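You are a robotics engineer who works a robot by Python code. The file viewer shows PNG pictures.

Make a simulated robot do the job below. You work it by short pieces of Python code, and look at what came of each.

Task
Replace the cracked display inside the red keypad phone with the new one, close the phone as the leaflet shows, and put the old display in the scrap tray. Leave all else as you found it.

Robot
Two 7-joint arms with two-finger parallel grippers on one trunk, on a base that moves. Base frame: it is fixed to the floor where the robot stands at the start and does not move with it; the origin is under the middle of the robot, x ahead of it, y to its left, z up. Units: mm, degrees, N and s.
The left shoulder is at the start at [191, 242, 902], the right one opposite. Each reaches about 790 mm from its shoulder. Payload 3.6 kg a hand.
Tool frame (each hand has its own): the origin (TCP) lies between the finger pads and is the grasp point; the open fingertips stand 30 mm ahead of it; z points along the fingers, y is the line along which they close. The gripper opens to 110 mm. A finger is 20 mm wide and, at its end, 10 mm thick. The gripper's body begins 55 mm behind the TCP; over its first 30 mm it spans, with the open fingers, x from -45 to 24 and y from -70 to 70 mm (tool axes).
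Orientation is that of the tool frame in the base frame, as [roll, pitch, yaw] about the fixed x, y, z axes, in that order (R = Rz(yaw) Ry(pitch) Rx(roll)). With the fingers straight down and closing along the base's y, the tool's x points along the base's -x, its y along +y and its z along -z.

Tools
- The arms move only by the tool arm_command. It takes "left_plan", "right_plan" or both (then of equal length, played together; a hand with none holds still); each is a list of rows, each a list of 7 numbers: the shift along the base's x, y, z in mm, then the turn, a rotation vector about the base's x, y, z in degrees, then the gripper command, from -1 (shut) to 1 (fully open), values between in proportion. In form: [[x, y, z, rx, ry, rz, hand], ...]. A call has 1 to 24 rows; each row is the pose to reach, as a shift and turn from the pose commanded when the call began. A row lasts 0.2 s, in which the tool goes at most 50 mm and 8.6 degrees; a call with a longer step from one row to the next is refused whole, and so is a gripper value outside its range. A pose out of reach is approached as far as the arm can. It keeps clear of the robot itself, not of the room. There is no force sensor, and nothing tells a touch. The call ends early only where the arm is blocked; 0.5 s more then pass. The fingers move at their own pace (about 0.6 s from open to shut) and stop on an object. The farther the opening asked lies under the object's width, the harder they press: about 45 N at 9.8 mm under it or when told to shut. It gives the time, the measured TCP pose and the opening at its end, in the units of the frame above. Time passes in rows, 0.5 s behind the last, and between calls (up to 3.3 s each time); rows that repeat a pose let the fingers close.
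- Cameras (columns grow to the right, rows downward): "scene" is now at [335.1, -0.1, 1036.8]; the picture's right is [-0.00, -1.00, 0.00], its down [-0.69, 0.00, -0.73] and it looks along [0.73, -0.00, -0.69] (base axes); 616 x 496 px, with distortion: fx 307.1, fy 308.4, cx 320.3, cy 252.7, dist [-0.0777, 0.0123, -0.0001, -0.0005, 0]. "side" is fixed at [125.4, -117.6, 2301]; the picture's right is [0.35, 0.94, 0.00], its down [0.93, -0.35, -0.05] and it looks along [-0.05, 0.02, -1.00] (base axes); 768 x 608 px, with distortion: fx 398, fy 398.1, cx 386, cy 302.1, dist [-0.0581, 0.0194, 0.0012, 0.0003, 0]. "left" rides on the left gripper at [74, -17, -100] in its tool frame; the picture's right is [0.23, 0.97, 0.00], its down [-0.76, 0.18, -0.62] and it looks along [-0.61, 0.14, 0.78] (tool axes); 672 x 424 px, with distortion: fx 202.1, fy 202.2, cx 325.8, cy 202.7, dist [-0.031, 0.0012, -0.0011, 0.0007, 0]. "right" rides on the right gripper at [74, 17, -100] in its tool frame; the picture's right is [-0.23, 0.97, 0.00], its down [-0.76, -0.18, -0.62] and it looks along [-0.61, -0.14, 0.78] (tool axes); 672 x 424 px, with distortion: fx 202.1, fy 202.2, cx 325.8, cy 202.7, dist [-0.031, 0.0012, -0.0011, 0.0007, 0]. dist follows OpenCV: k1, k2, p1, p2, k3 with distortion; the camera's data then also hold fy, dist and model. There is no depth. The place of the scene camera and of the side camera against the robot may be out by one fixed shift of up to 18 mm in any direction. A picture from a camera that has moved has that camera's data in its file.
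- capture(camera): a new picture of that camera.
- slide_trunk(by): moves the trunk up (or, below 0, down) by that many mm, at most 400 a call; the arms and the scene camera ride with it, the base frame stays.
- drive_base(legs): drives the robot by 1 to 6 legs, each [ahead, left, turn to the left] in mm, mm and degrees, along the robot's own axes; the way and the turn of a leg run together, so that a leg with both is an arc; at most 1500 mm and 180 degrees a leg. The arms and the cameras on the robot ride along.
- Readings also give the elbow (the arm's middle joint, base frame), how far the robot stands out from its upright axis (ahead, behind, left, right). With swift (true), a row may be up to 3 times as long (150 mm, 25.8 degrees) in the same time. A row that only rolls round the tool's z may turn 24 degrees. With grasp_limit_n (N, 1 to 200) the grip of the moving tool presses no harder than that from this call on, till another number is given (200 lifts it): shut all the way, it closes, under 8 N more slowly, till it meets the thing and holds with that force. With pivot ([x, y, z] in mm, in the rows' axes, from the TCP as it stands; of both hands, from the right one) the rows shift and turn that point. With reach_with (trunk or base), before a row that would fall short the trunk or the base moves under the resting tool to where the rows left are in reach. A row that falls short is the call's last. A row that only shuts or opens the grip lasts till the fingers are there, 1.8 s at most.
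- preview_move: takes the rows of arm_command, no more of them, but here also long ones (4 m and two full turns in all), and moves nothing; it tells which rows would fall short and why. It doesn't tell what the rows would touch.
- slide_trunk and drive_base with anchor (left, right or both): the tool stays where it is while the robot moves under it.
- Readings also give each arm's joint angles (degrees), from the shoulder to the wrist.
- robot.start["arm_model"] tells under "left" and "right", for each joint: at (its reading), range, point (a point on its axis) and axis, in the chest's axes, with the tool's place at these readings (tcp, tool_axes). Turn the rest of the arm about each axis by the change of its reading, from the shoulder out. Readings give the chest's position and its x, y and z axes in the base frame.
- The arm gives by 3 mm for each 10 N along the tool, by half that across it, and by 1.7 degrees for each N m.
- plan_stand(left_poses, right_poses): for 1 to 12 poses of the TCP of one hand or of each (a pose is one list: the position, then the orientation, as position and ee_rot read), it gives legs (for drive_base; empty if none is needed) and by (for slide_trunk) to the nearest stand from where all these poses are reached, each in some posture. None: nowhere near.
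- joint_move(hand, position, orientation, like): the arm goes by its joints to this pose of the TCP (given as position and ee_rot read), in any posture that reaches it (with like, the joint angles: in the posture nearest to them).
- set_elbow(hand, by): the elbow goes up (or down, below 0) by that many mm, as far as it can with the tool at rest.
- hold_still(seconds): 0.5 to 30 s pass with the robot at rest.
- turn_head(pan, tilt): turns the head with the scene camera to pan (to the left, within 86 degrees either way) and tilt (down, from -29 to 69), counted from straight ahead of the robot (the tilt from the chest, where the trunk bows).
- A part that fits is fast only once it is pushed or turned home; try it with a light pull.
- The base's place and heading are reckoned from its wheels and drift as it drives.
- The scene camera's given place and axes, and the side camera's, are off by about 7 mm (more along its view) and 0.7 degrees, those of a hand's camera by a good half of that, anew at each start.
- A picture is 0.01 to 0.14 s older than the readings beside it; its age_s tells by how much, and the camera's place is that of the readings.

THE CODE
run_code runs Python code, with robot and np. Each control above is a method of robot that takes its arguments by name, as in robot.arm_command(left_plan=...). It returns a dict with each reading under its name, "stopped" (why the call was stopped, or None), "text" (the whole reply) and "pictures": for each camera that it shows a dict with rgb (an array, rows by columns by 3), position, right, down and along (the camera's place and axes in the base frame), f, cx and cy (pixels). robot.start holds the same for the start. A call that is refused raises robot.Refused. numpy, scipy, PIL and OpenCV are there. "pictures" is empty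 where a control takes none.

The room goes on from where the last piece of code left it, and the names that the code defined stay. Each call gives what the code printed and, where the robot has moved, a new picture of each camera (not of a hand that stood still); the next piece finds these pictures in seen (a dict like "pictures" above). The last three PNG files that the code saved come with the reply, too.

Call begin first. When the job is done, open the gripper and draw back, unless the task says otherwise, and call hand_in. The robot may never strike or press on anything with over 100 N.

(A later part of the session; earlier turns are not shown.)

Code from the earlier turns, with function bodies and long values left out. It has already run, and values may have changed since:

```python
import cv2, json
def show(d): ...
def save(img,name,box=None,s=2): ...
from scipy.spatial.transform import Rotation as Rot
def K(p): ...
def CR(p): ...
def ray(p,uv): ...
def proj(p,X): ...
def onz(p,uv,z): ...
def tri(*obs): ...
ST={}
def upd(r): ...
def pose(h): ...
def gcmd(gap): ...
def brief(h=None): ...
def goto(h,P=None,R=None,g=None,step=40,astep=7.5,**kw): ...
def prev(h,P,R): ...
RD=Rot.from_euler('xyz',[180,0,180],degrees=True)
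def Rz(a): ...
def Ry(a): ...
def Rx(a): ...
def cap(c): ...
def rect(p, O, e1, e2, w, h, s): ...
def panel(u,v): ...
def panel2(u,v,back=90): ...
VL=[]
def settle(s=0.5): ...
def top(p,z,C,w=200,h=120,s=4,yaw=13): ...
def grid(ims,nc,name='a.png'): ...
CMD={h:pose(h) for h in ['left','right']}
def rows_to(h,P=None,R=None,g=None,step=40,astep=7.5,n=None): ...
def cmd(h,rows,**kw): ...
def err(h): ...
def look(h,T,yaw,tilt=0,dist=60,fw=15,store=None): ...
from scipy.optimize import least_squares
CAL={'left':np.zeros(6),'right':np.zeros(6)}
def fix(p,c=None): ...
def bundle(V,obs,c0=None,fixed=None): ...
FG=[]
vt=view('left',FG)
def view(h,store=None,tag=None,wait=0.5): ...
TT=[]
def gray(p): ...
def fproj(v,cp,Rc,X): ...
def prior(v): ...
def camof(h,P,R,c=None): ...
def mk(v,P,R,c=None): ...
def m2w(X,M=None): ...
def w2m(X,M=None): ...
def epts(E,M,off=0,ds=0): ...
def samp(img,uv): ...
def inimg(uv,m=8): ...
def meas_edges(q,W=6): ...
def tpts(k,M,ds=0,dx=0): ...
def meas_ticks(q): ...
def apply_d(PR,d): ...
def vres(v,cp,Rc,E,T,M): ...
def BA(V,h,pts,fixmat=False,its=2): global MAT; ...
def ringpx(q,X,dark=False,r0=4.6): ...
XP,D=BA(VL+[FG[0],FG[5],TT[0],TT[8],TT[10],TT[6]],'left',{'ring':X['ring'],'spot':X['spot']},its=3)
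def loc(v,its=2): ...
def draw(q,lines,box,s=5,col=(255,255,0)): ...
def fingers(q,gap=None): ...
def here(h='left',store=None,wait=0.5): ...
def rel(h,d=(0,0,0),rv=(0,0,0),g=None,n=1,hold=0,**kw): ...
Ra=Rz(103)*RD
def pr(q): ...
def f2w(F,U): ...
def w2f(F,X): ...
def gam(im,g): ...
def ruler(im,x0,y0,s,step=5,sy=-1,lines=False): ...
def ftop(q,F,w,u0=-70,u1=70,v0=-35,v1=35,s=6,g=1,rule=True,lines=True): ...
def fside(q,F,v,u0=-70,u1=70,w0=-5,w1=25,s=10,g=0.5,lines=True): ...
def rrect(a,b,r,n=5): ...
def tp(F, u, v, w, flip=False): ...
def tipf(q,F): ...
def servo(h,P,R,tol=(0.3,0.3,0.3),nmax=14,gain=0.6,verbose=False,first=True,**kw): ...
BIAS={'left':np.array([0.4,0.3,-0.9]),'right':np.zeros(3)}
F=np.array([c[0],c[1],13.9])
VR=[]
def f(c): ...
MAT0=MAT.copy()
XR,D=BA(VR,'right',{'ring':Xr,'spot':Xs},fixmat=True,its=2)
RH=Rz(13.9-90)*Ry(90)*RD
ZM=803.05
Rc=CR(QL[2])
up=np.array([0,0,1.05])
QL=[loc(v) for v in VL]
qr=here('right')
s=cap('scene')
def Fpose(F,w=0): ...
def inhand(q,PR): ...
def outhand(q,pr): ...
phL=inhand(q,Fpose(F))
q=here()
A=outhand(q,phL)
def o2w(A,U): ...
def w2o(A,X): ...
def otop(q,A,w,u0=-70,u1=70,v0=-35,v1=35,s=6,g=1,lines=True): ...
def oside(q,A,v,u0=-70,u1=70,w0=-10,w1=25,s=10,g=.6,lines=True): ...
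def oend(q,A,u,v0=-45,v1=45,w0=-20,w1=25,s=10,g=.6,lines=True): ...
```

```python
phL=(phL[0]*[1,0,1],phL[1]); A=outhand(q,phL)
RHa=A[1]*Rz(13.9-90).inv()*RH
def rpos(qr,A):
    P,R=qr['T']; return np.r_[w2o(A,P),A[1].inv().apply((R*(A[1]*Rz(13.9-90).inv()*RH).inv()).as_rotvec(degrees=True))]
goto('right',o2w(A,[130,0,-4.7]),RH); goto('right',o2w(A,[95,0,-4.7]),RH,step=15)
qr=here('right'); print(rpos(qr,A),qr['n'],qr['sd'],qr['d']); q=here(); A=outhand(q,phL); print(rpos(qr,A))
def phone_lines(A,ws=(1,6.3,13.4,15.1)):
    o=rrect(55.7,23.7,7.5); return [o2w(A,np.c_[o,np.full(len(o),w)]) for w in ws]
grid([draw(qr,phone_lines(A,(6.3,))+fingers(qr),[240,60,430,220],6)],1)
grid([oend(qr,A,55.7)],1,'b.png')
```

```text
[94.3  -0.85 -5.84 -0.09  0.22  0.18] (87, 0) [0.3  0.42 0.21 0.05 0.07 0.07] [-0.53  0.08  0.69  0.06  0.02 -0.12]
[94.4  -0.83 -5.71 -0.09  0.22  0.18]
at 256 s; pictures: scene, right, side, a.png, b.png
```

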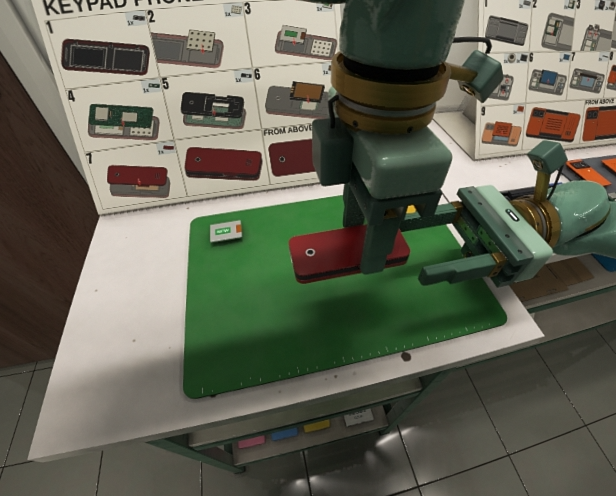

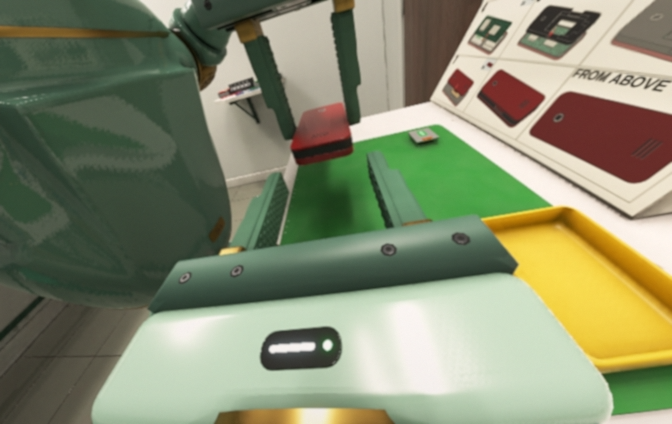

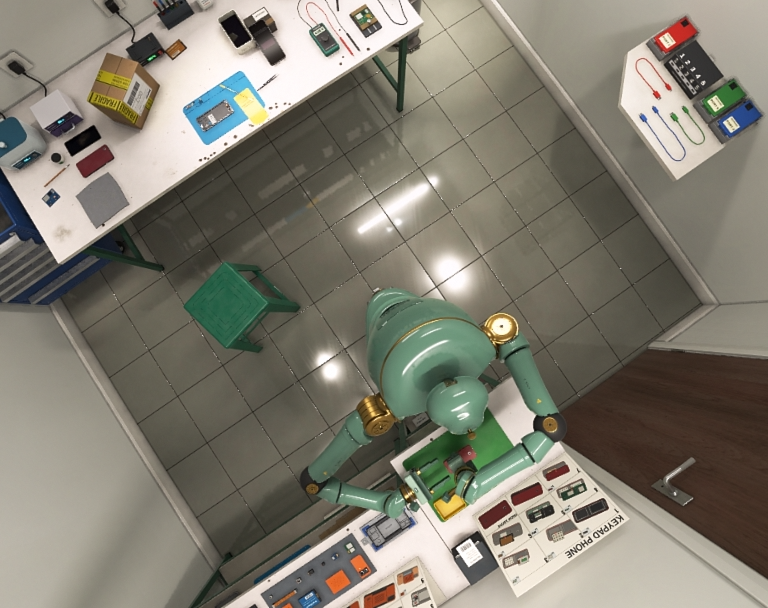

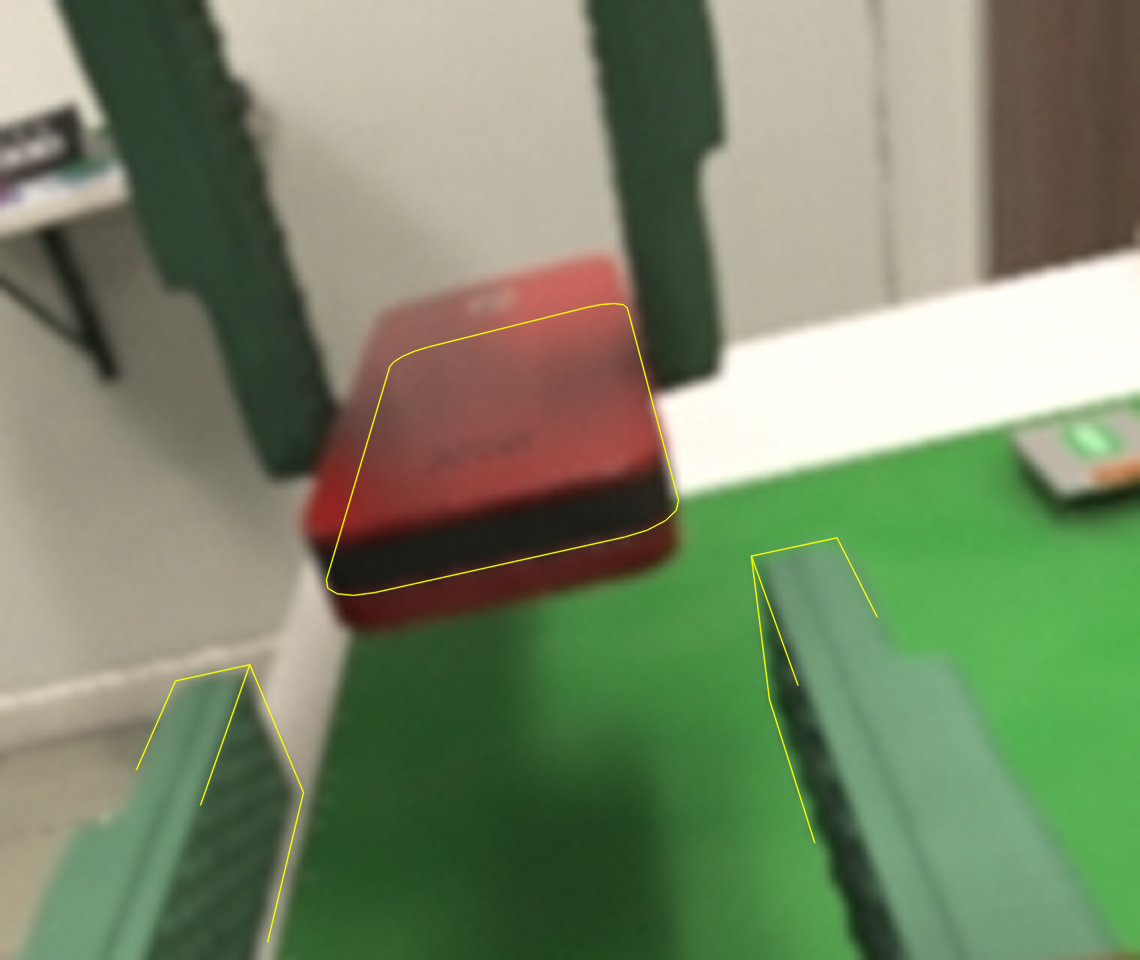

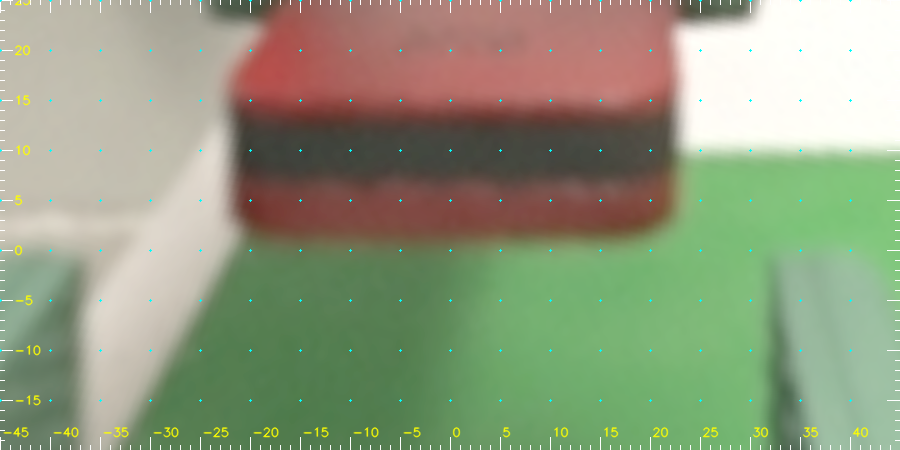

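```python
rel('right',A[1].apply([-54.4,0.8,1.2]),n=6)
for i in range(12):
    qr=here('right'); x=rpos(qr,A); print(x,qr['n'],qr['sd'][:3])
    e=np.array([40,0,-4.5])-x[:3]
    if abs(e[1])<0.4 and abs(e[2])<0.3 and abs(e[0])<1.5: break
    rel('right',A[1].apply(e*0.5))
q=here(); A=outhand(q,phL); print(rpos(qr,A))
grid([draw(qr,phone_lines(A,(6.6,))+fingers(qr),[240,80,430,240],6)],1)
grid([otop(q,A,5.5,-60,110,-45,45)],1,'b.png')
```

```text
[39.76  0.67 -4.26 -0.19  0.21  0.2 ] (62, 0) [0.3  0.47 0.24]
[39.88  0.77 -4.4  -0.2   0.21  0.22] (61, 0) [0.31 0.48 0.26]
[41.58  1.08 -4.9  -0.22  0.3   0.28] (61, 0) [0.36 0.47 0.31]
[40.09 -0.18 -4.38 -0.18  0.26  0.23] (69, 0) [0.29 0.43 0.2 ]
[39.83 -0.32 -4.24 -0.19  0.24  0.21]
at 261 s; pictures: scene, right, side, a.png, b.png
```

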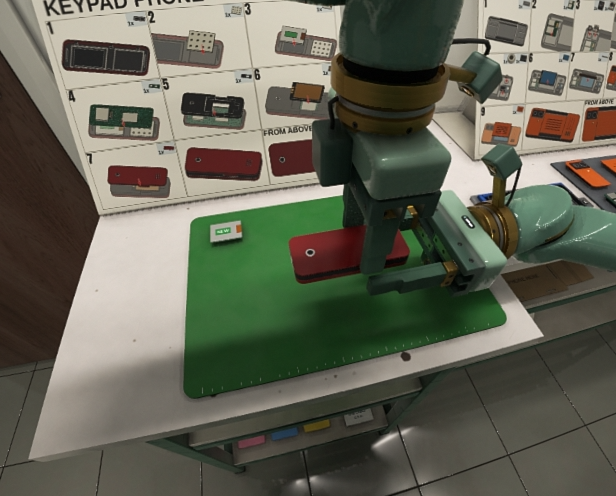

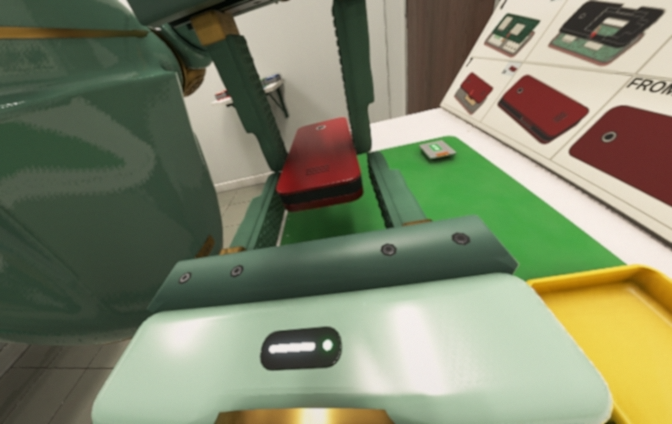

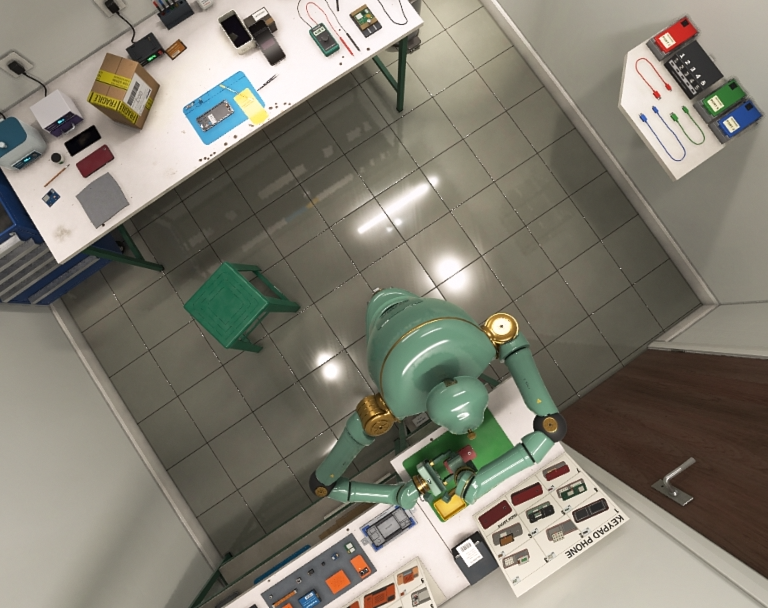

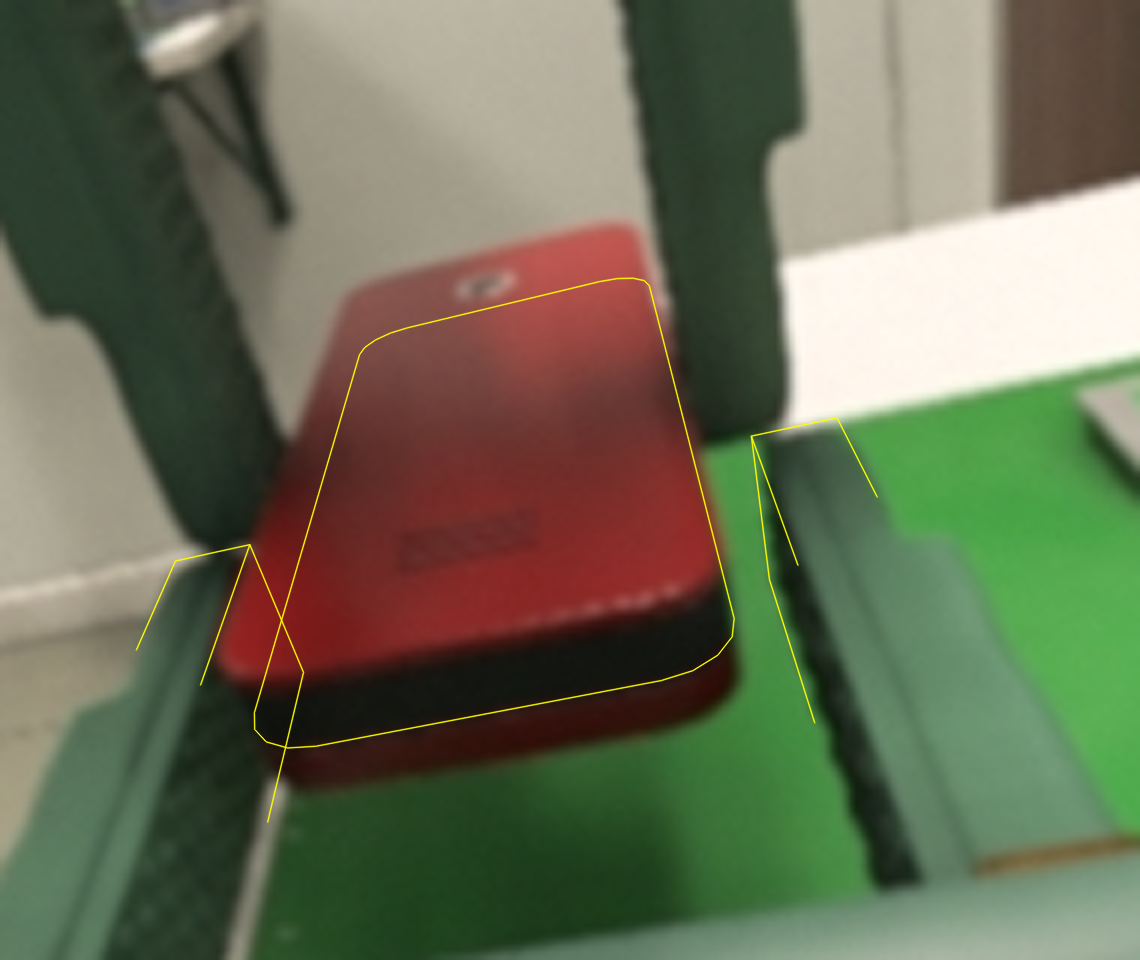

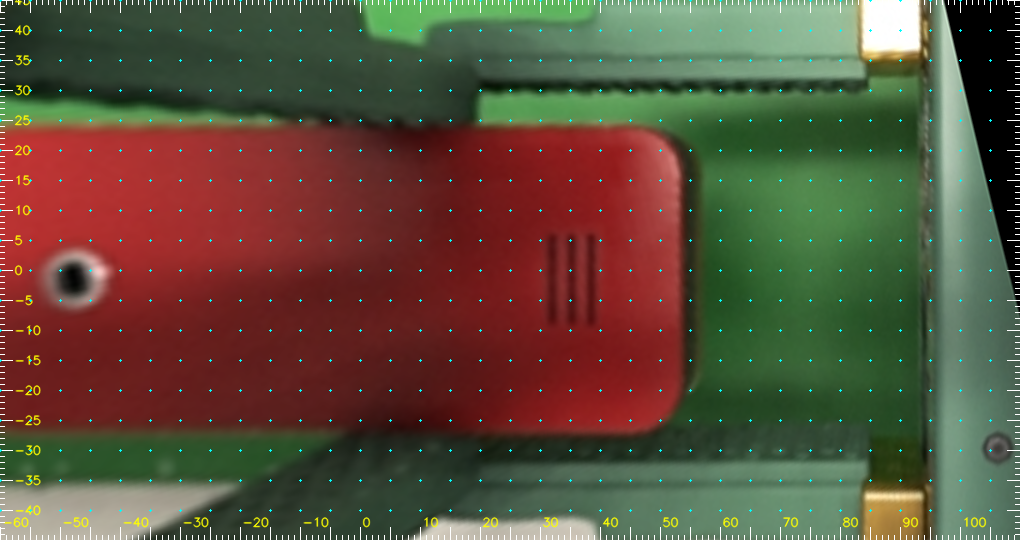

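```python
rel('right',g=-1,grasp_limit_n=40); qr=here('right'); q=here(); A=outhand(q,phL); print(ST['right_finger_gap'],rpos(qr,A),w2f(F,A[0]))
phR=inhand(qr,A); print(phR[0]); qr0=qr; q0=q; c0=CMD['left'][0].copy()
PU=[]
def state(tag=''):
    q=here(); qr=here('right',wait=0); AL=outhand(q,phL); AR=outhand(qr,phR)
    print(tag,'cmd',(CMD['left'][0]-c0)[2].round(1),'L',A[1].inv().apply(q['T'][0]-q0['T'][0]),'R',A[1].inv().apply(qr['T'][0]-qr0['T'][0]),'Rrot',A[1].inv().apply((qr['T'][1]*qr0['T'][1].inv()).as_rotvec(degrees=True)),'gaps',ST['left_finger_gap'],ST['right_finger_gap'])
    PU.append((q,qr)); return q,qr
for k in range(8):
    rel('left',[0,0,1]); q,qr=state()
    if (q['T'][0]-q0['T'][0])[2]-(qr['T'][0]-qr0['T'][0])[2]>2.5: break
grid([cv2.resize(gam(x[1]['rgb'][95:225,250:400],.7),None,fx=4,fy=4,interpolation=cv2.INTER_CUBIC) for x in [(0,qr0),PU[len(PU)//2],PU[-1]]],3)
```

```text
47.4 [40.12 -0.63 -4.05 -0.21  0.38  0.21] [-0.25 -0.17 90.33]
[ 3.79  0.76 40.14]
 cmd 1.0 L [-0.04 -0.26  0.36] R [-0.04 -0.15  0.33] Rrot [0.01 0.05 0.07] gaps 47.2 47.4
 cmd 2.0 L [ 0.34 -1.06  2.7 ] R [ 0.01  0.93 -0.65] Rrot [ 0.07 -0.06  0.07] gaps 47.2 47.4
at 265 s; pictures: scene, right, side, a.png
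```

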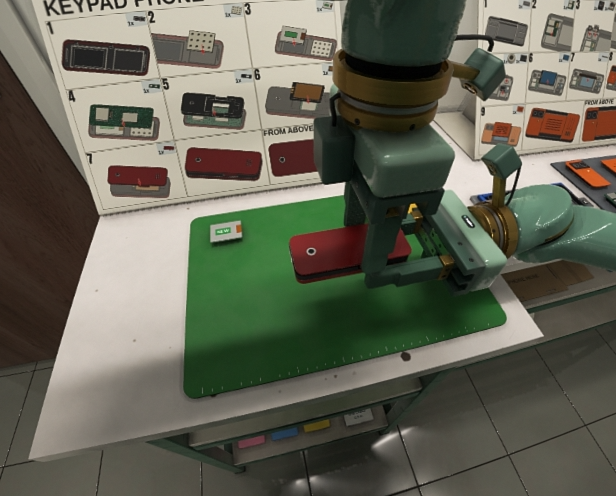

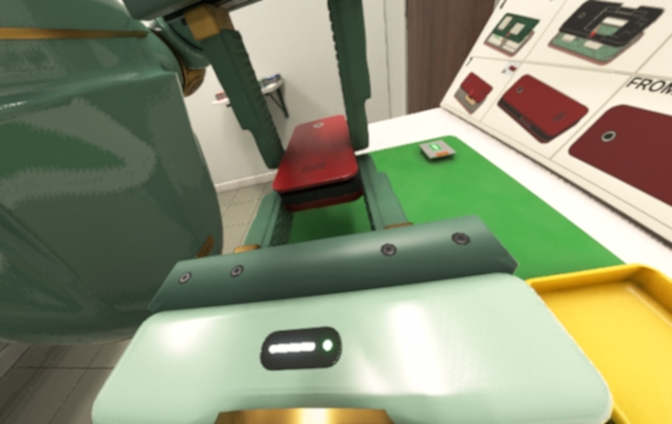

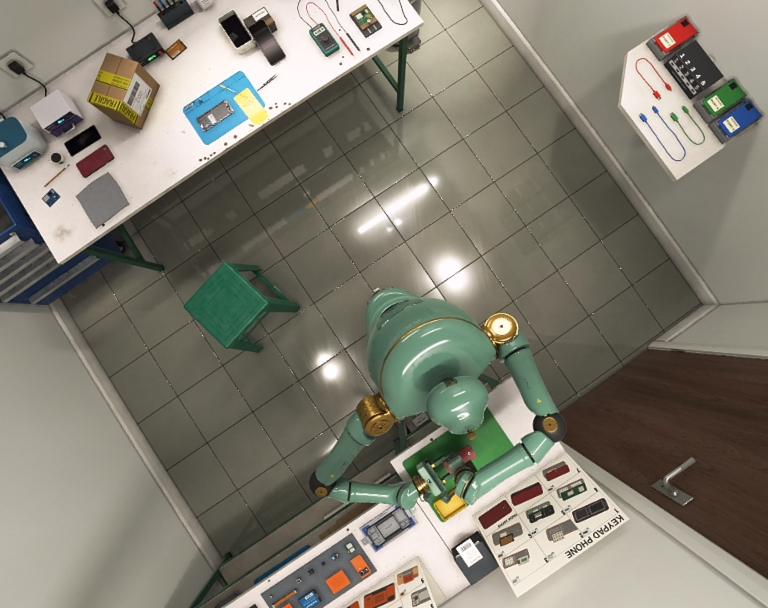

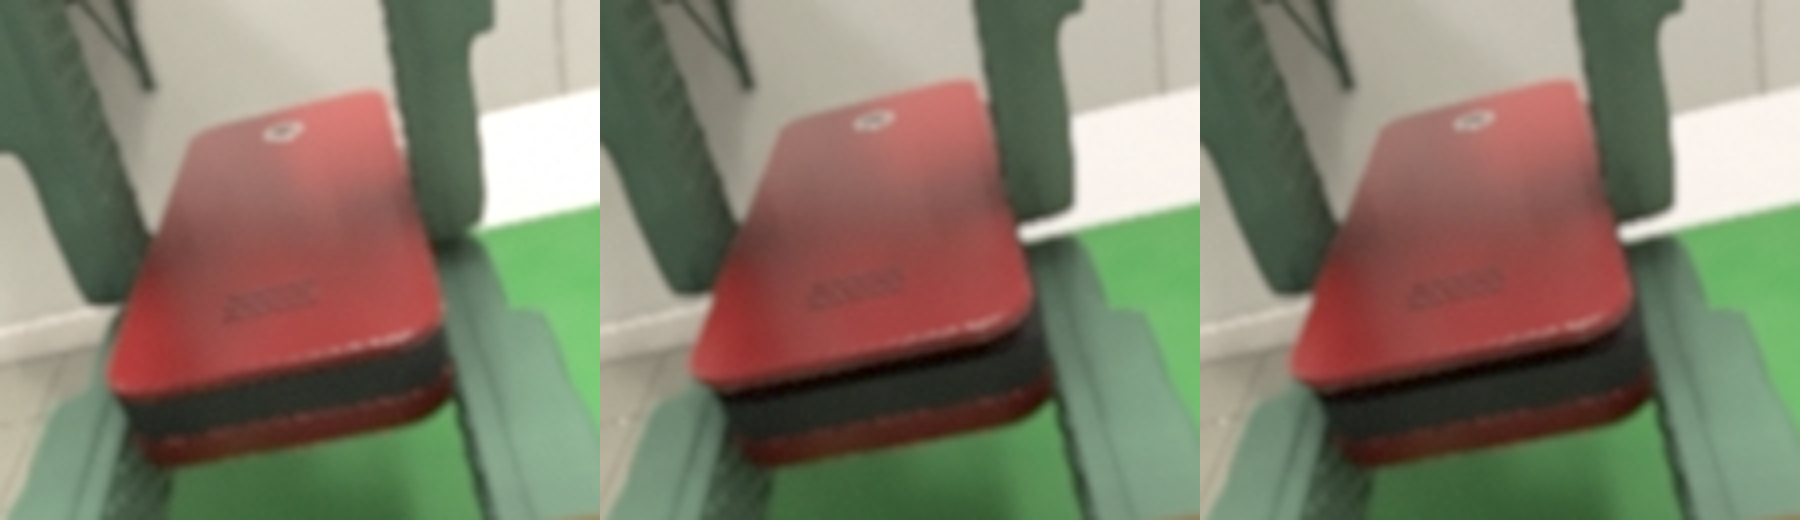

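```python
rel('left',[0,0,10],n=3); rel('left',[0,0,50],n=4); q=here(); qr=here('right'); AR=outhand(qr,phR); AL=outhand(q,phL)
save(gam(qr['rgb'],.7),'a.png',[220,0,440,230],5)
grid([otop(q,AL,15.2)],1,'b.png')
```

```text
at 268 s; pictures: scene, left, side, a.png, b.png
```

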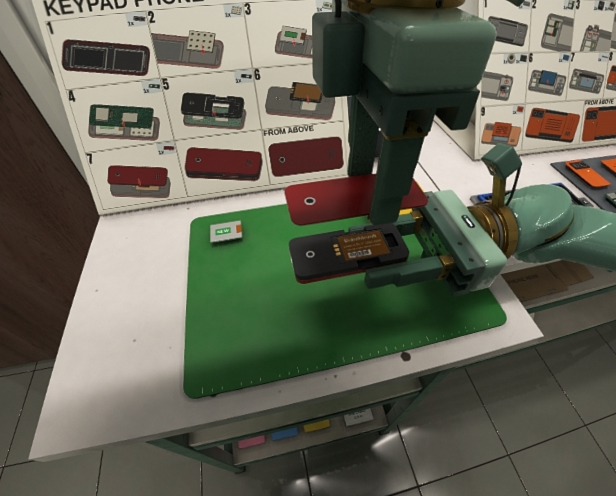

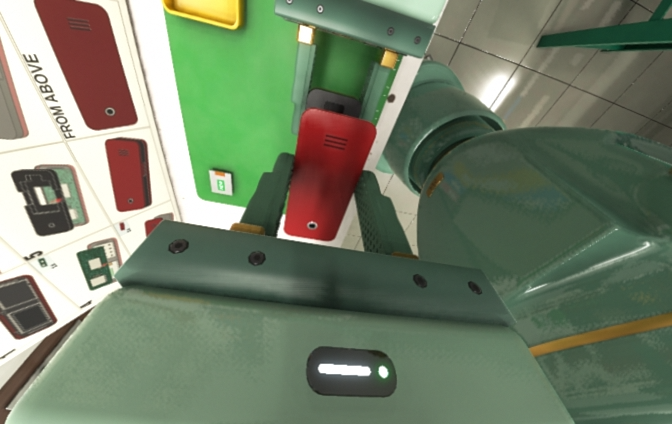

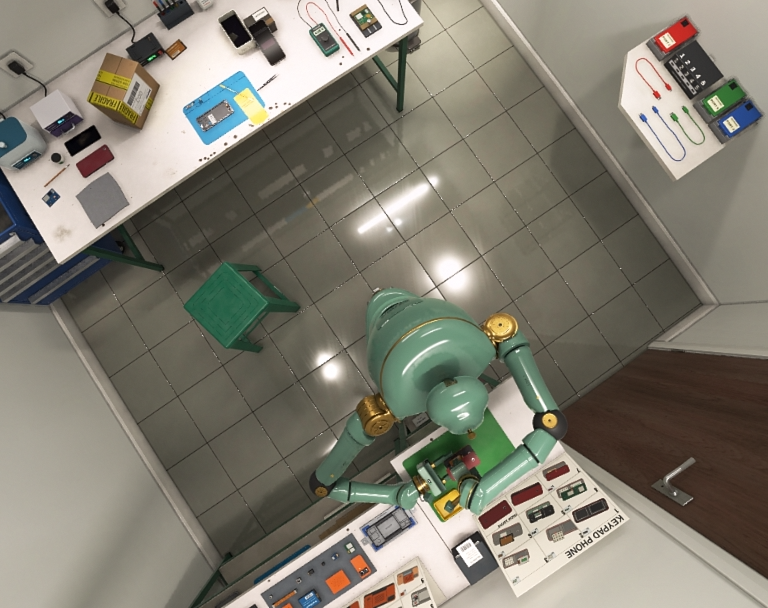

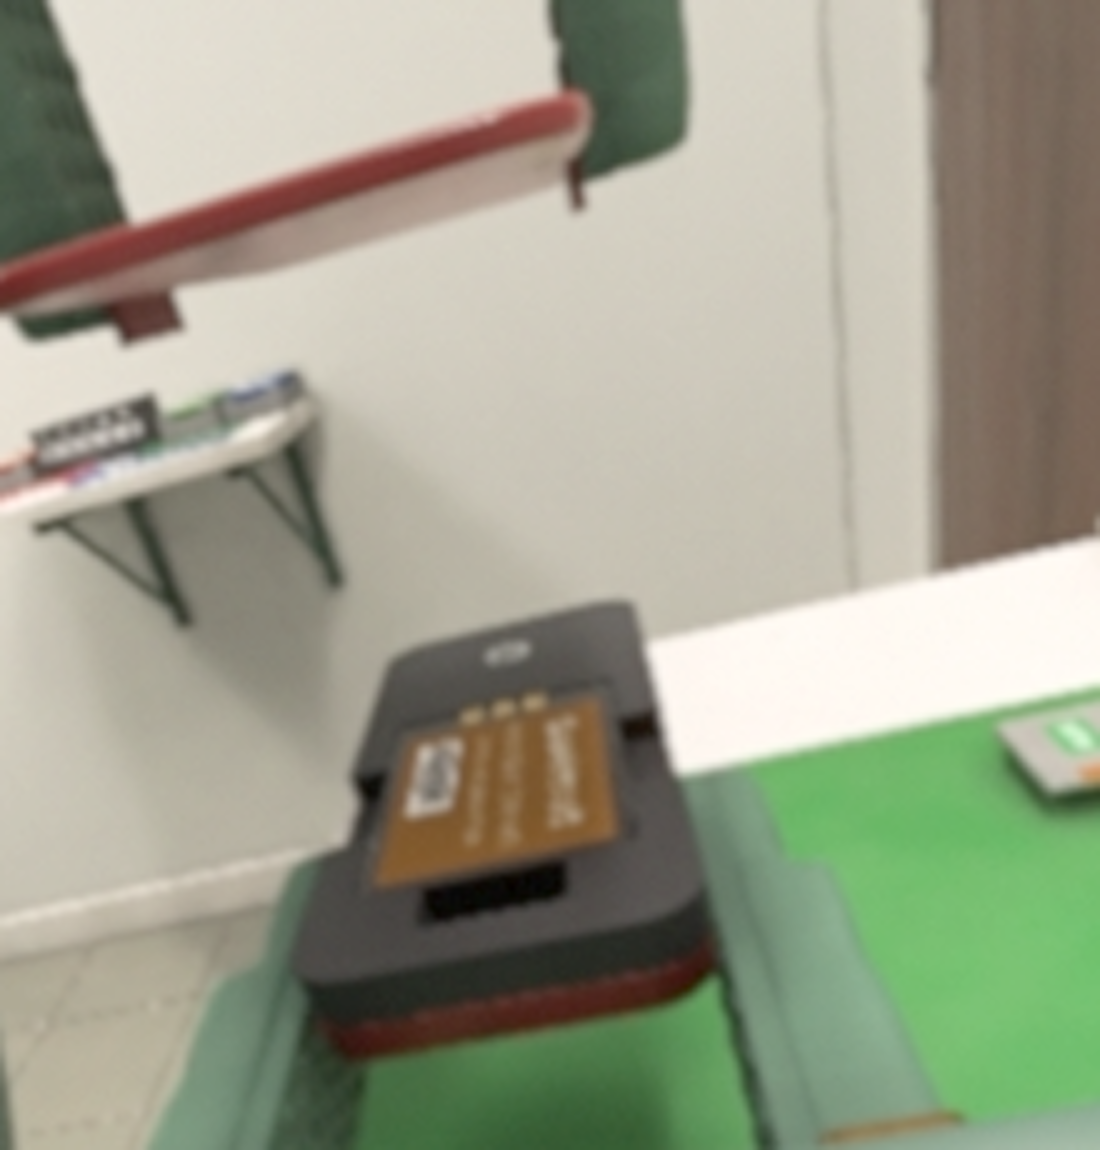

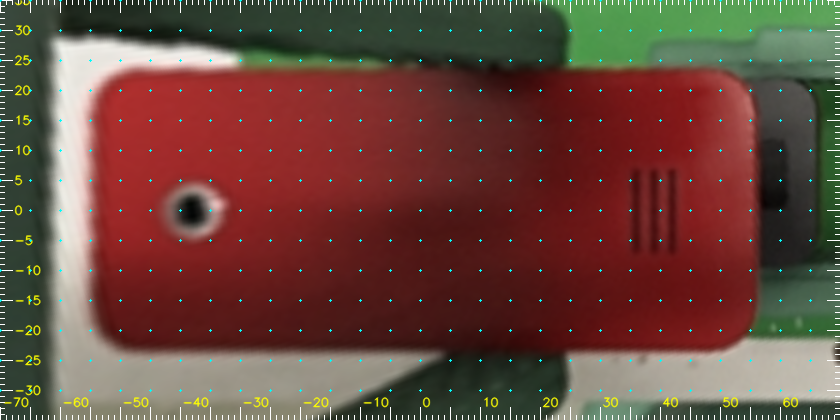

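```python
F=F.copy(); FP=Fpose(F)
def opose(u,v,w=0,pitch=0,yaw=0,roll=0): return o2w(FP,[u,v,w]),FP[1]*Rz(yaw)*Ry(pitch)*Rx(roll)
def tcp_for(B,pr): R=B[1]*pr[1].inv(); return B[0]-R.apply(pr[0]),R
def relF(A,B=None):
    B=FP if B is None else B
    return np.r_[w2o(B,A[0]),(B[1].inv()*A[1]).as_rotvec(degrees=True)]
def lift(B,dz): return B[0]+[0,0,dz],B[1]
covL=phL
# cover pose: tab edge (2.3,0,8.6) on the mat
Bc=opose(-10,150,0,-4.7); Bc=(Bc[0]-[0,0,o2w(Bc,[2.3,0,8.6])[2]-ZM],Bc[1]); print(o2w(Bc,[[2.3,0,8.6],[-55.7,0,13.4]]))
goto('left',*tcp_for(lift(Bc,150),covL),step=30)
rel('right',FP[1].apply([80,0,0]),n=8)
goto('left',*tcp_for(lift(Bc,20),covL),step=30)
def lower(h,pr,B,start=5,step=1.0,over=1.2,nmax=14):
    # come down till the part is at B's height and the hand stops following
    q=here(h); z0=(CMD[h][0]-q['T'][0])[2]
    for k in range(nmax):
        dz=outhand(q,pr)[0][2]-B[0][2]
        rel(h,[0,0,-max(step,min(dz-2,5))]); zp=q['T'][0][2]; q=here(h); lag=(q['T'][0]-CMD[h][0])[2]+z0
        print('  ',relF(outhand(q,pr),B),'lag',round(lag,2))
        if lag>over and zp-q['T'][0][2]<0.3: break
    return q
q=servo('left',*tcp_for(lift(Bc,6),covL),tol=1.0)
q=lower('left',covL,Bc); covQ=q
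rel('left',g=gcmd(58)); q=here(); covQ2=q
rel('left',[0,0,35],n=3); q=here(); Bc=outhand(covQ,covL)
grid([otop(covQ,Bc,15.2),otop(covQ2,Bc,15.2),otop(q,Bc,15.2)],2)
```

```text
[[782.4   -7.72 803.05]
 [768.42  48.77 803.08]]
servo 1 left over [-0.17 -0.9   0.45] [-0.1  -0.23 -0.2 ] (47, 17) cmd-true [-0.12  0.37  1.44]
   [-0.18  0.24  2.69 -0.2   0.15  0.24] lag 0.66
   [ 0.19  0.36  1.88 -0.14  0.13  0.25] lag 0.9
   [ 0.23  0.31  1.87 -0.15  0.13  0.25] lag 1.89
at 282 s; pictures: scene, right, left, side, a.png
```

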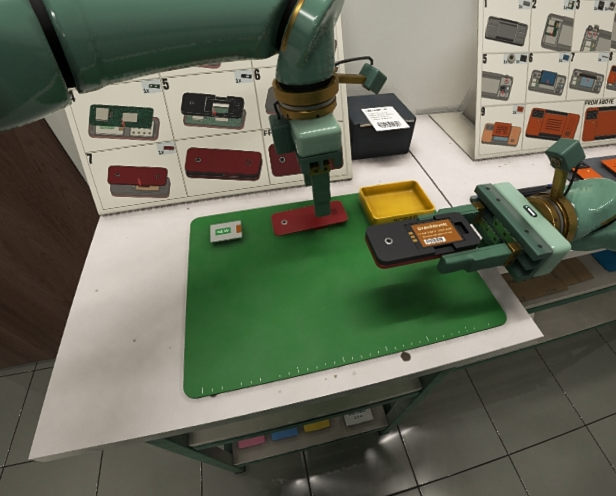

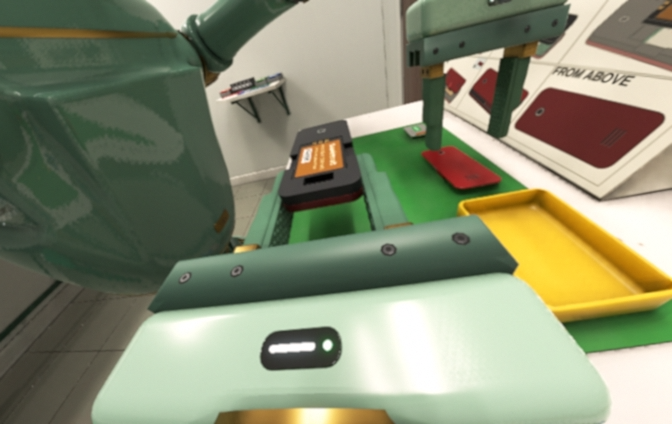

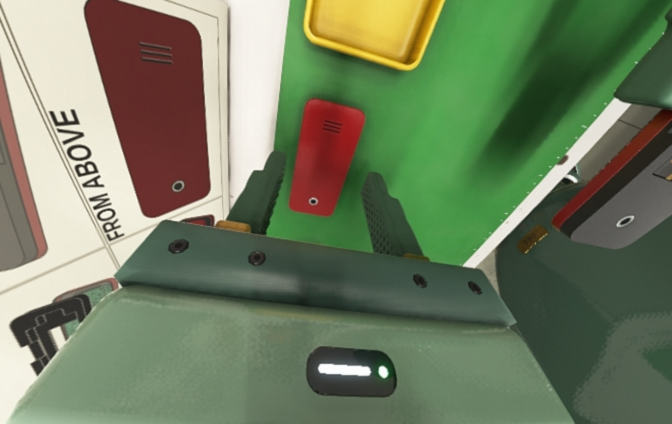

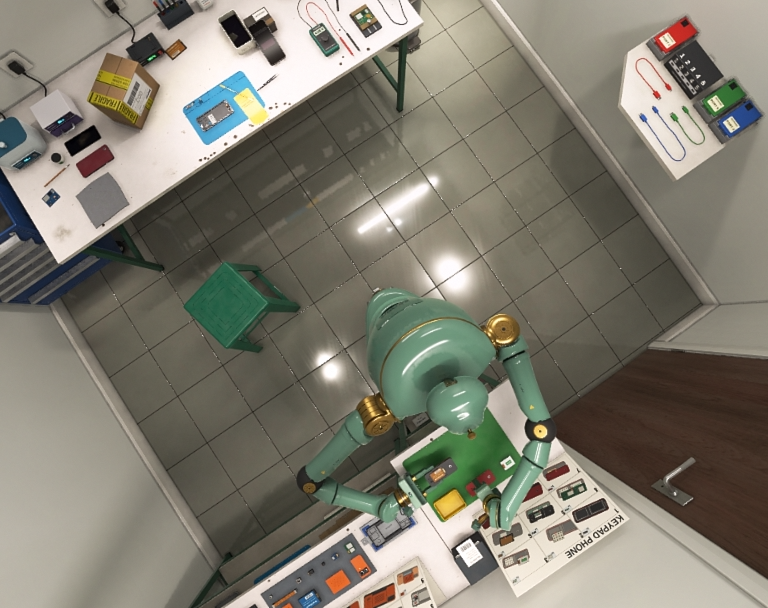

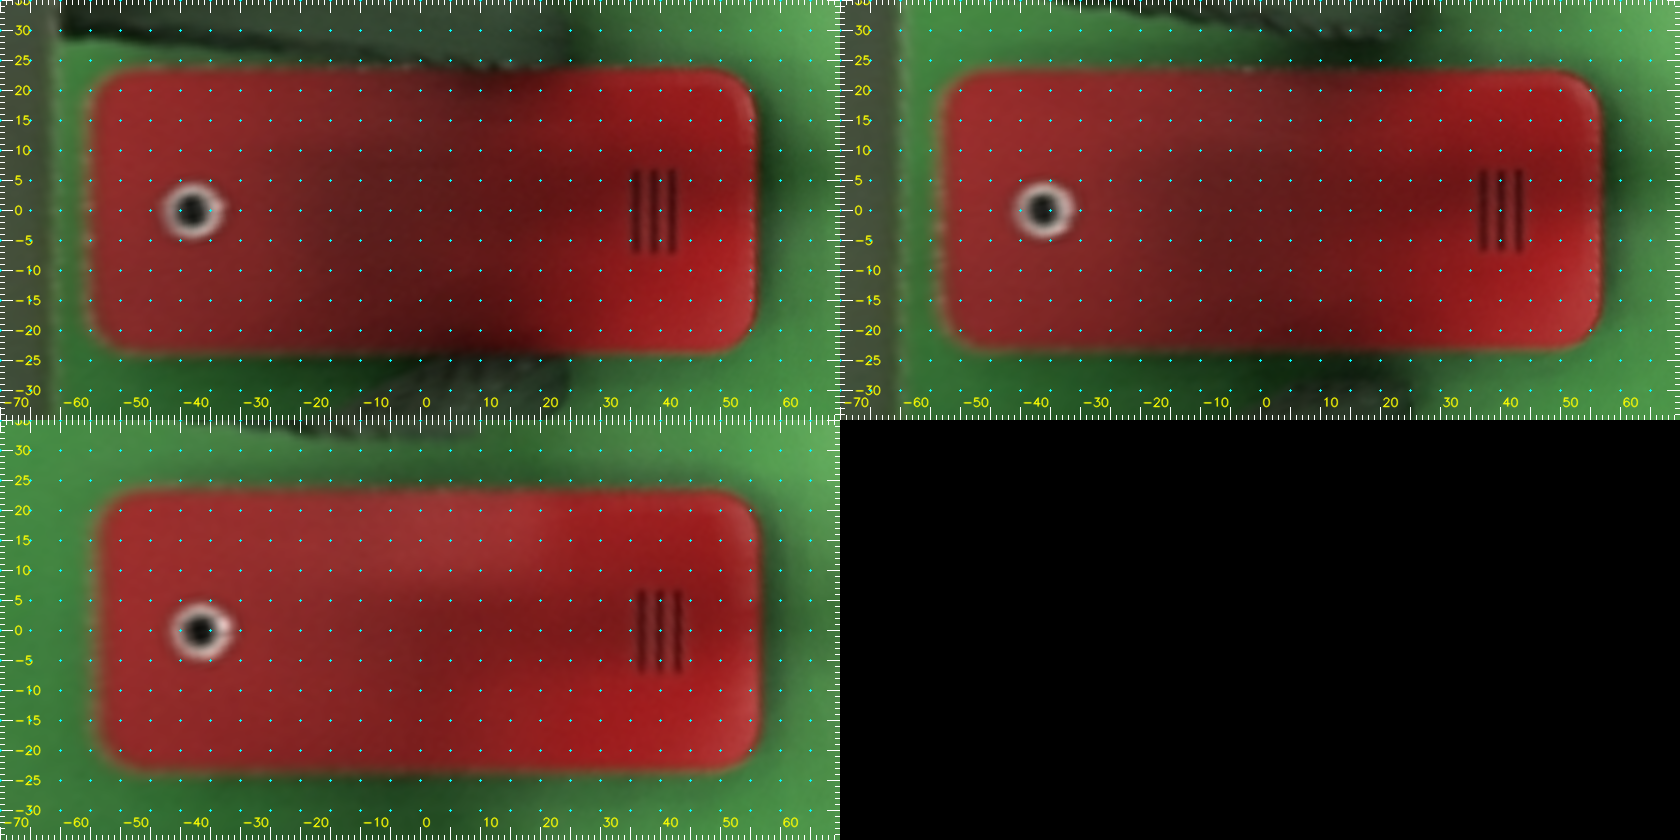

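```python
Bc=lift(Bc,-1.87)
def tA(A,u,v,w,pitch=0): # TCP pose with fingertips at (u,v,w) of object frame A
    R=A[1]*Ry(pitch)*Rz(180)*RD
    return o2w(A,[u,v,w])-R.apply([0,0,30]),R
def tipA(q,A):
    P,R=q['T']; return np.r_[w2o(A,P+R.apply([0,0,30])),A[1].inv().apply((R*tA(A,0,0,0)[1].inv()).as_rotvec(degrees=True))]
print((tA(FP,0,0,0)[1]*Ra.inv()).as_rotvec(degrees=True))
qr=here('right'); A=outhand(qr,phR); print(relF(A))
rel('left',[0,0,120],n=3)
BV=[]
for u,v,w in [(-40,0,45),(-20,35,35),(13,0,25)]:
    goto('left',*tA(A,u,v,w),g=gcmd(70)); q=here('left',BV); qr=here('right',wait=0); q['A']=outhand(qr,phR); print(tipA(q,q['A']),q['n'],q['sd'][:3],relF(q['A']))
grid([otop(q,q['A'],13.4,s=8,g=.6) for q in BV],1)
```

```text
[0.  0.  0.9]
[79.16  0.41 89.44 -0.14 -0.15  0.07]
[-39.96  -0.78  44.55  -0.06  -0.11   0.27] (121, 16) [0.26 0.19 0.16] [79.16  0.51 89.53 -0.14 -0.13  0.05]
[-19.57  32.98  33.46  -0.03  -0.13   0.24] (52, 0) [0.33 0.49 0.26] [79.25  0.52 89.45 -0.13 -0.14  0.1 ]
[14.72 -0.53 23.9  -0.09 -0.04  0.17] (65, 3) [0.28 0.31 0.22] [79.    0.13 89.61 -0.1  -0.11  0.09]
at 287 s; pictures: scene, left, side, a.png
```

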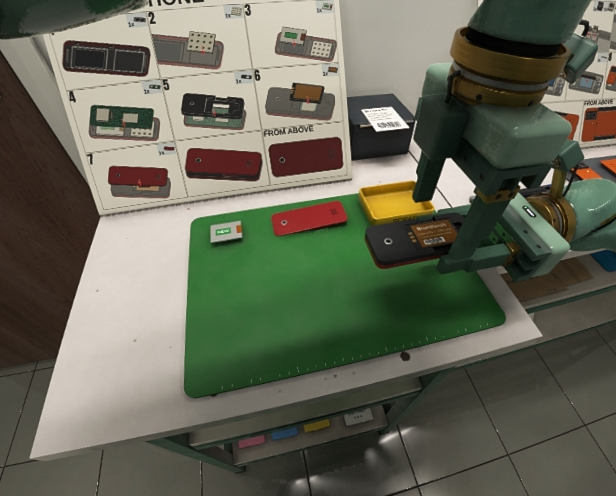

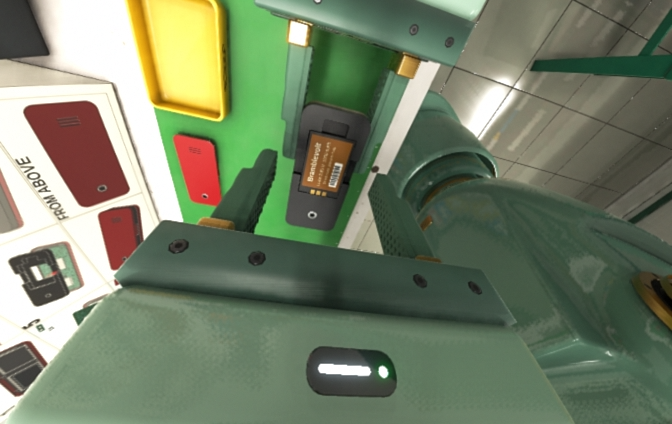

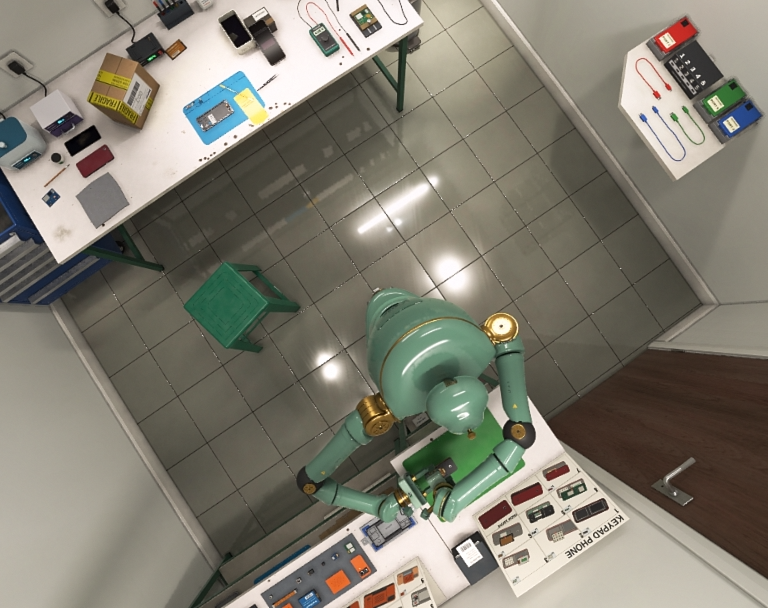

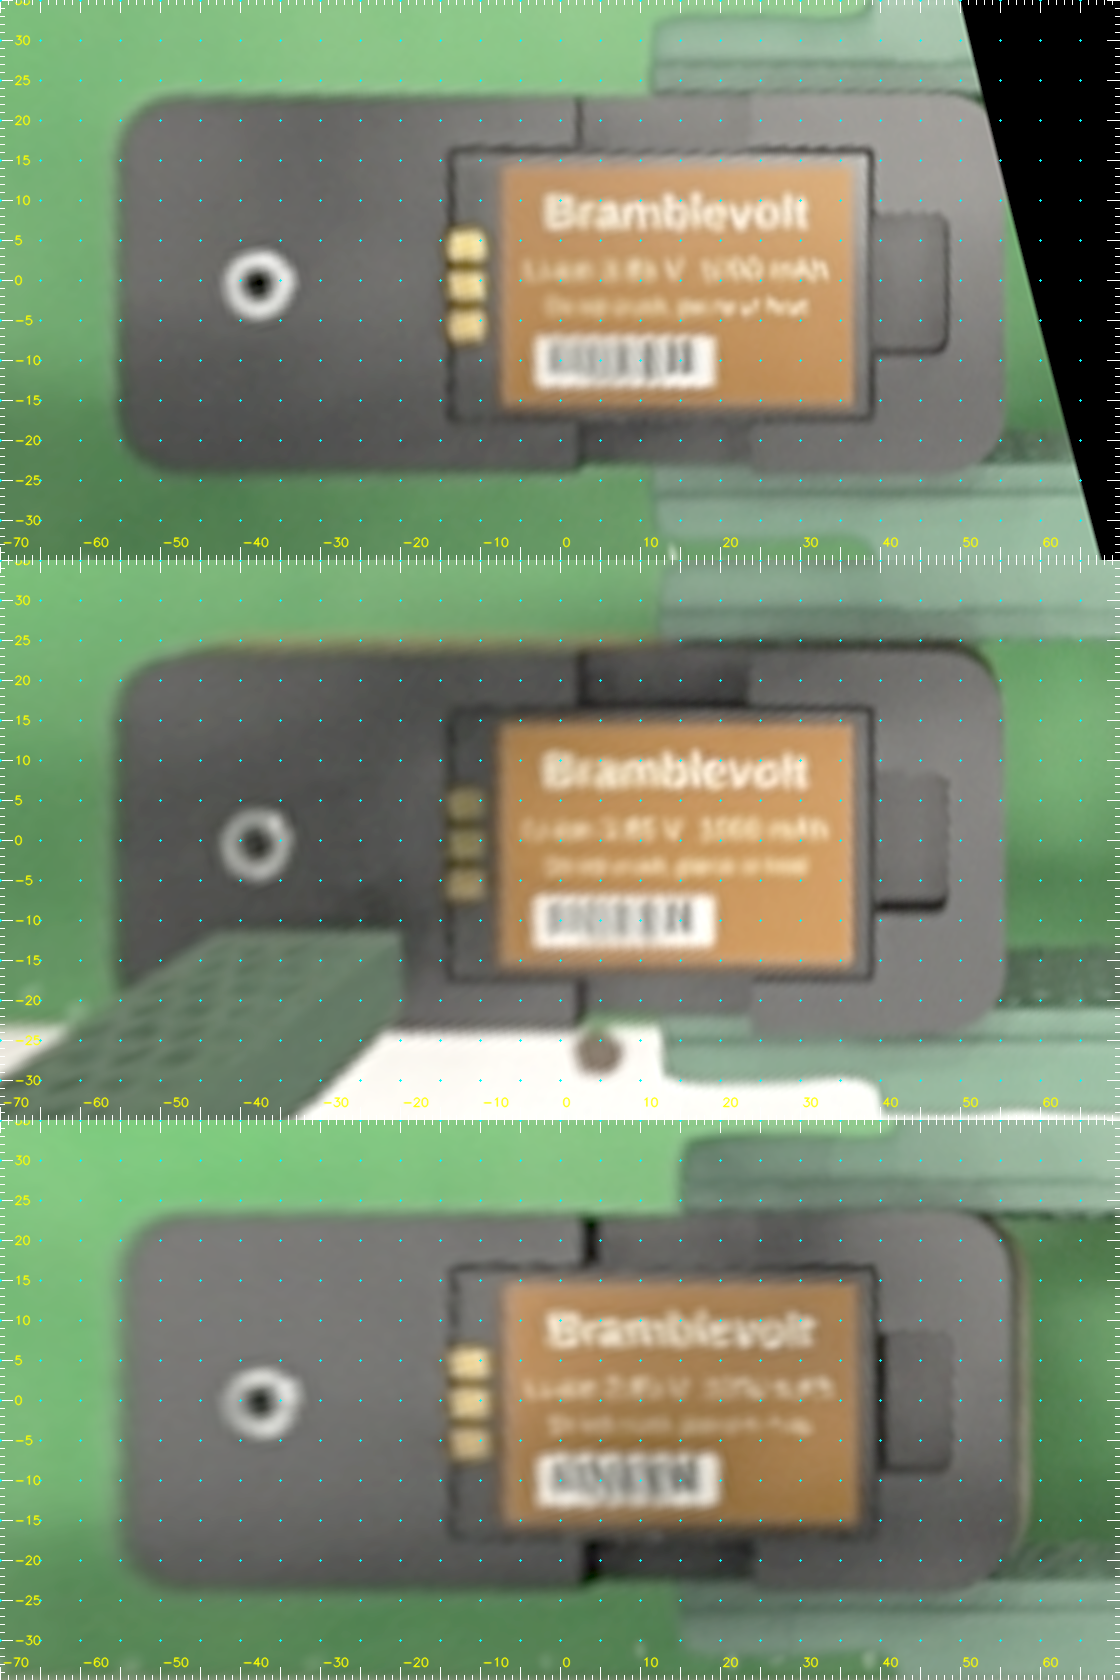

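```python
def rimg(q,A,w,uc,vc,hu,hv,s=5):
    im=rect(q,o2w(A,[uc-hu,vc+hv,w]),A[1].apply([1,0,0]),A[1].apply([0,-1,0]),2*hu,2*hv,s).astype('f4')
    return cv2.GaussianBlur(np.sqrt(np.clip(im,0,None)),(0,0),1.5)
def mkref(q,A,pts):
    # pts: (u,v,w,half size)
    return [(np.array(p[:3],float),p[3],rimg(q,A,p[2],p[0],p[1],p[3],p[3])) for p in pts]
def match(q,A,ref,srch=3,thr=0.75):
    out=[]
    for U,hs,T in ref:
        im=rimg(q,A,U[2],U[0],U[1],hs+srch,hs+srch); m=cv2.matchTemplate(im,T,cv2.TM_CCOEFF_NORMED); j,i=np.unravel_index(m.argmax(),m.shape)
        if not(0<i<m.shape[1]-1 and 0<j<m.shape[0]-1) or not m.max()>thr: continue
        di=(m[j,i-1]-m[j,i+1])/(2*(m[j,i-1]-2*m[j,i]+m[j,i+1])); dj=(m[j-1,i]-m[j+1,i])/(2*(m[j-1,i]-2*m[j,i]+m[j+1,i]))
        d=np.array([(i+di)/5-srch,-((j+dj)/5-srch),0]); out.append((U,proj(q,o2w(A,U+d))[0],d,m.max()))
    return out
def dA(A,d): return o2w(A,d[:3]),A[1]*Rot.from_rotvec(d[3:],degrees=True)
def track(q,A0,ref,sig=(1,1,.4,.1,.1,.5),verbose=False,srch=3,thr=.75):
    d=np.zeros(6); sig=np.array(sig,float); cp,Rc=q['position'],CR(q)
    for it in range(2):
        M=match(q,dA(A0,d),ref,srch if it==0 else 2,thr)
        assert len(M)>=1,'no match'
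        U=np.array([m[0] for m in M]); uv=np.array([m[1] for m in M])
        s=least_squares(lambda d:np.r_[((fproj(q,cp,Rc,o2w(dA(A0,d),U))-uv)/0.2).ravel(),d/sig],d,loss='soft_l1',f_scale=2.); d=s.x
    if verbose: print('   track d',d,'n',len(M),'/',len(ref),'res',np.round(np.abs(s.fun[:-6]).mean()*.2,2),'ncc',np.array([m[3] for m in M]))
    return dA(A0,d)
Aref=dA(BV[0]['A'],np.array([0,-0.45,0,0,0,0]))
batpts=[(-11.5,0,13.4,7),(-6,12,13.4,5),(-4,-12,13.4,6),(17,-10,13.4,6),(35,12,13.4,5),(35,-12.5,13.4,5),(27,8,13.4,6),(8,8,13.4,6)]
refFB=mkref(BV[0],Aref,[(-37.8,0,13.5,7)]+batpts); refBat=mkref(BV[0],Aref,batpts)
for q in BV: q['A2']=track(q,q['A'],refFB,verbose=True); print(tipA(q,q['A2']))
```

```text
track d [-0.01 -0.46 -0.04  0.    0.    0.  ] n 9 / 9 res 0.01 ncc [1. 1. 1. 1. 1. 1. 1. 1. 1.]
[-39.96  -0.33  44.59  -0.06  -0.11   0.26]
   track d [-0.14 -0.45 -0.01  0.01  0.02  0.03] n 8 / 9 res 0.09 ncc [0.97 0.94 0.98 0.99 0.9  0.98 0.94 0.96]
[-19.43  33.44  33.47  -0.04  -0.15   0.21]
   track d [ 0.33 -0.24 -0.14 -0.01  0.03 -0.08] n 9 / 9 res 0.12 ncc [0.96 0.96 0.98 0.99 0.99 0.88 0.98 0.95 0.95]
[14.38 -0.27 24.05 -0.09 -0.06  0.25]
at 287 s; pictures: none, as the robot has not moved
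```

```python
def seeR(ref,**kw):
    def g():
        q=here(); qr=here('right',wait=0); q['qr']=qr; A0=outhand(qr,phR)
        q['A']=track(q,A0,ref,**kw) if ref else A0; return q
    return g
def servoA(see,u,v,w,tol=(.3,.5,.4),pitch=0,nmax=25,gain=0.45,verbose=False):
    tol=np.ones(3)*tol
    for i in range(nmax+1):
        q=see(); x=tipA(q,q['A']); e=np.array([u,v,w])-x[:3]
        if verbose: print('  ',x)
        if (abs(e)<tol).all() or i==nmax: break
        assert abs(e).max()<30
        big=abs(e).max()>1.6
        rel('left',q['A'][1].apply(e*(0.9 if big else gain)),n=int(np.ceil(abs(e).max()/6)))
    print('servoA',i,x); return q
see=seeR(refFB)
A=BV[2]['A2']
goto('left',None,tA(A,13,0,20)[1]*Rz(0.2),g=gcmd(56))
q=servoA(see,13.05,0,16,tol=1)
q=servoA(see,13.05,0,9.7,tol=(.25,.5,.35)); q1=q
rel('left',g=-1,grasp_limit_n=10); q=see(); print(ST['left_finger_gap'],tipA(q,q['A']))
grid([otop(x,x['A'],13.4,s=7,g=.6) for x in (q1,q)],1)
save(gam(q['qr']['rgb'],.7),'b.png',[240,90,410,230],6)
```

```text
servoA 2 [12.45  0.06 16.75 -0.16 -0.05 -0.26]
servoA 4 [13.06  0.29  9.61 -0.28  0.09 -0.17]
33.5 [12.96  0.05 10.29 -0.18  0.04 -0.22]
at 298 s; pictures: scene, left, side, a.png, b.png
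```

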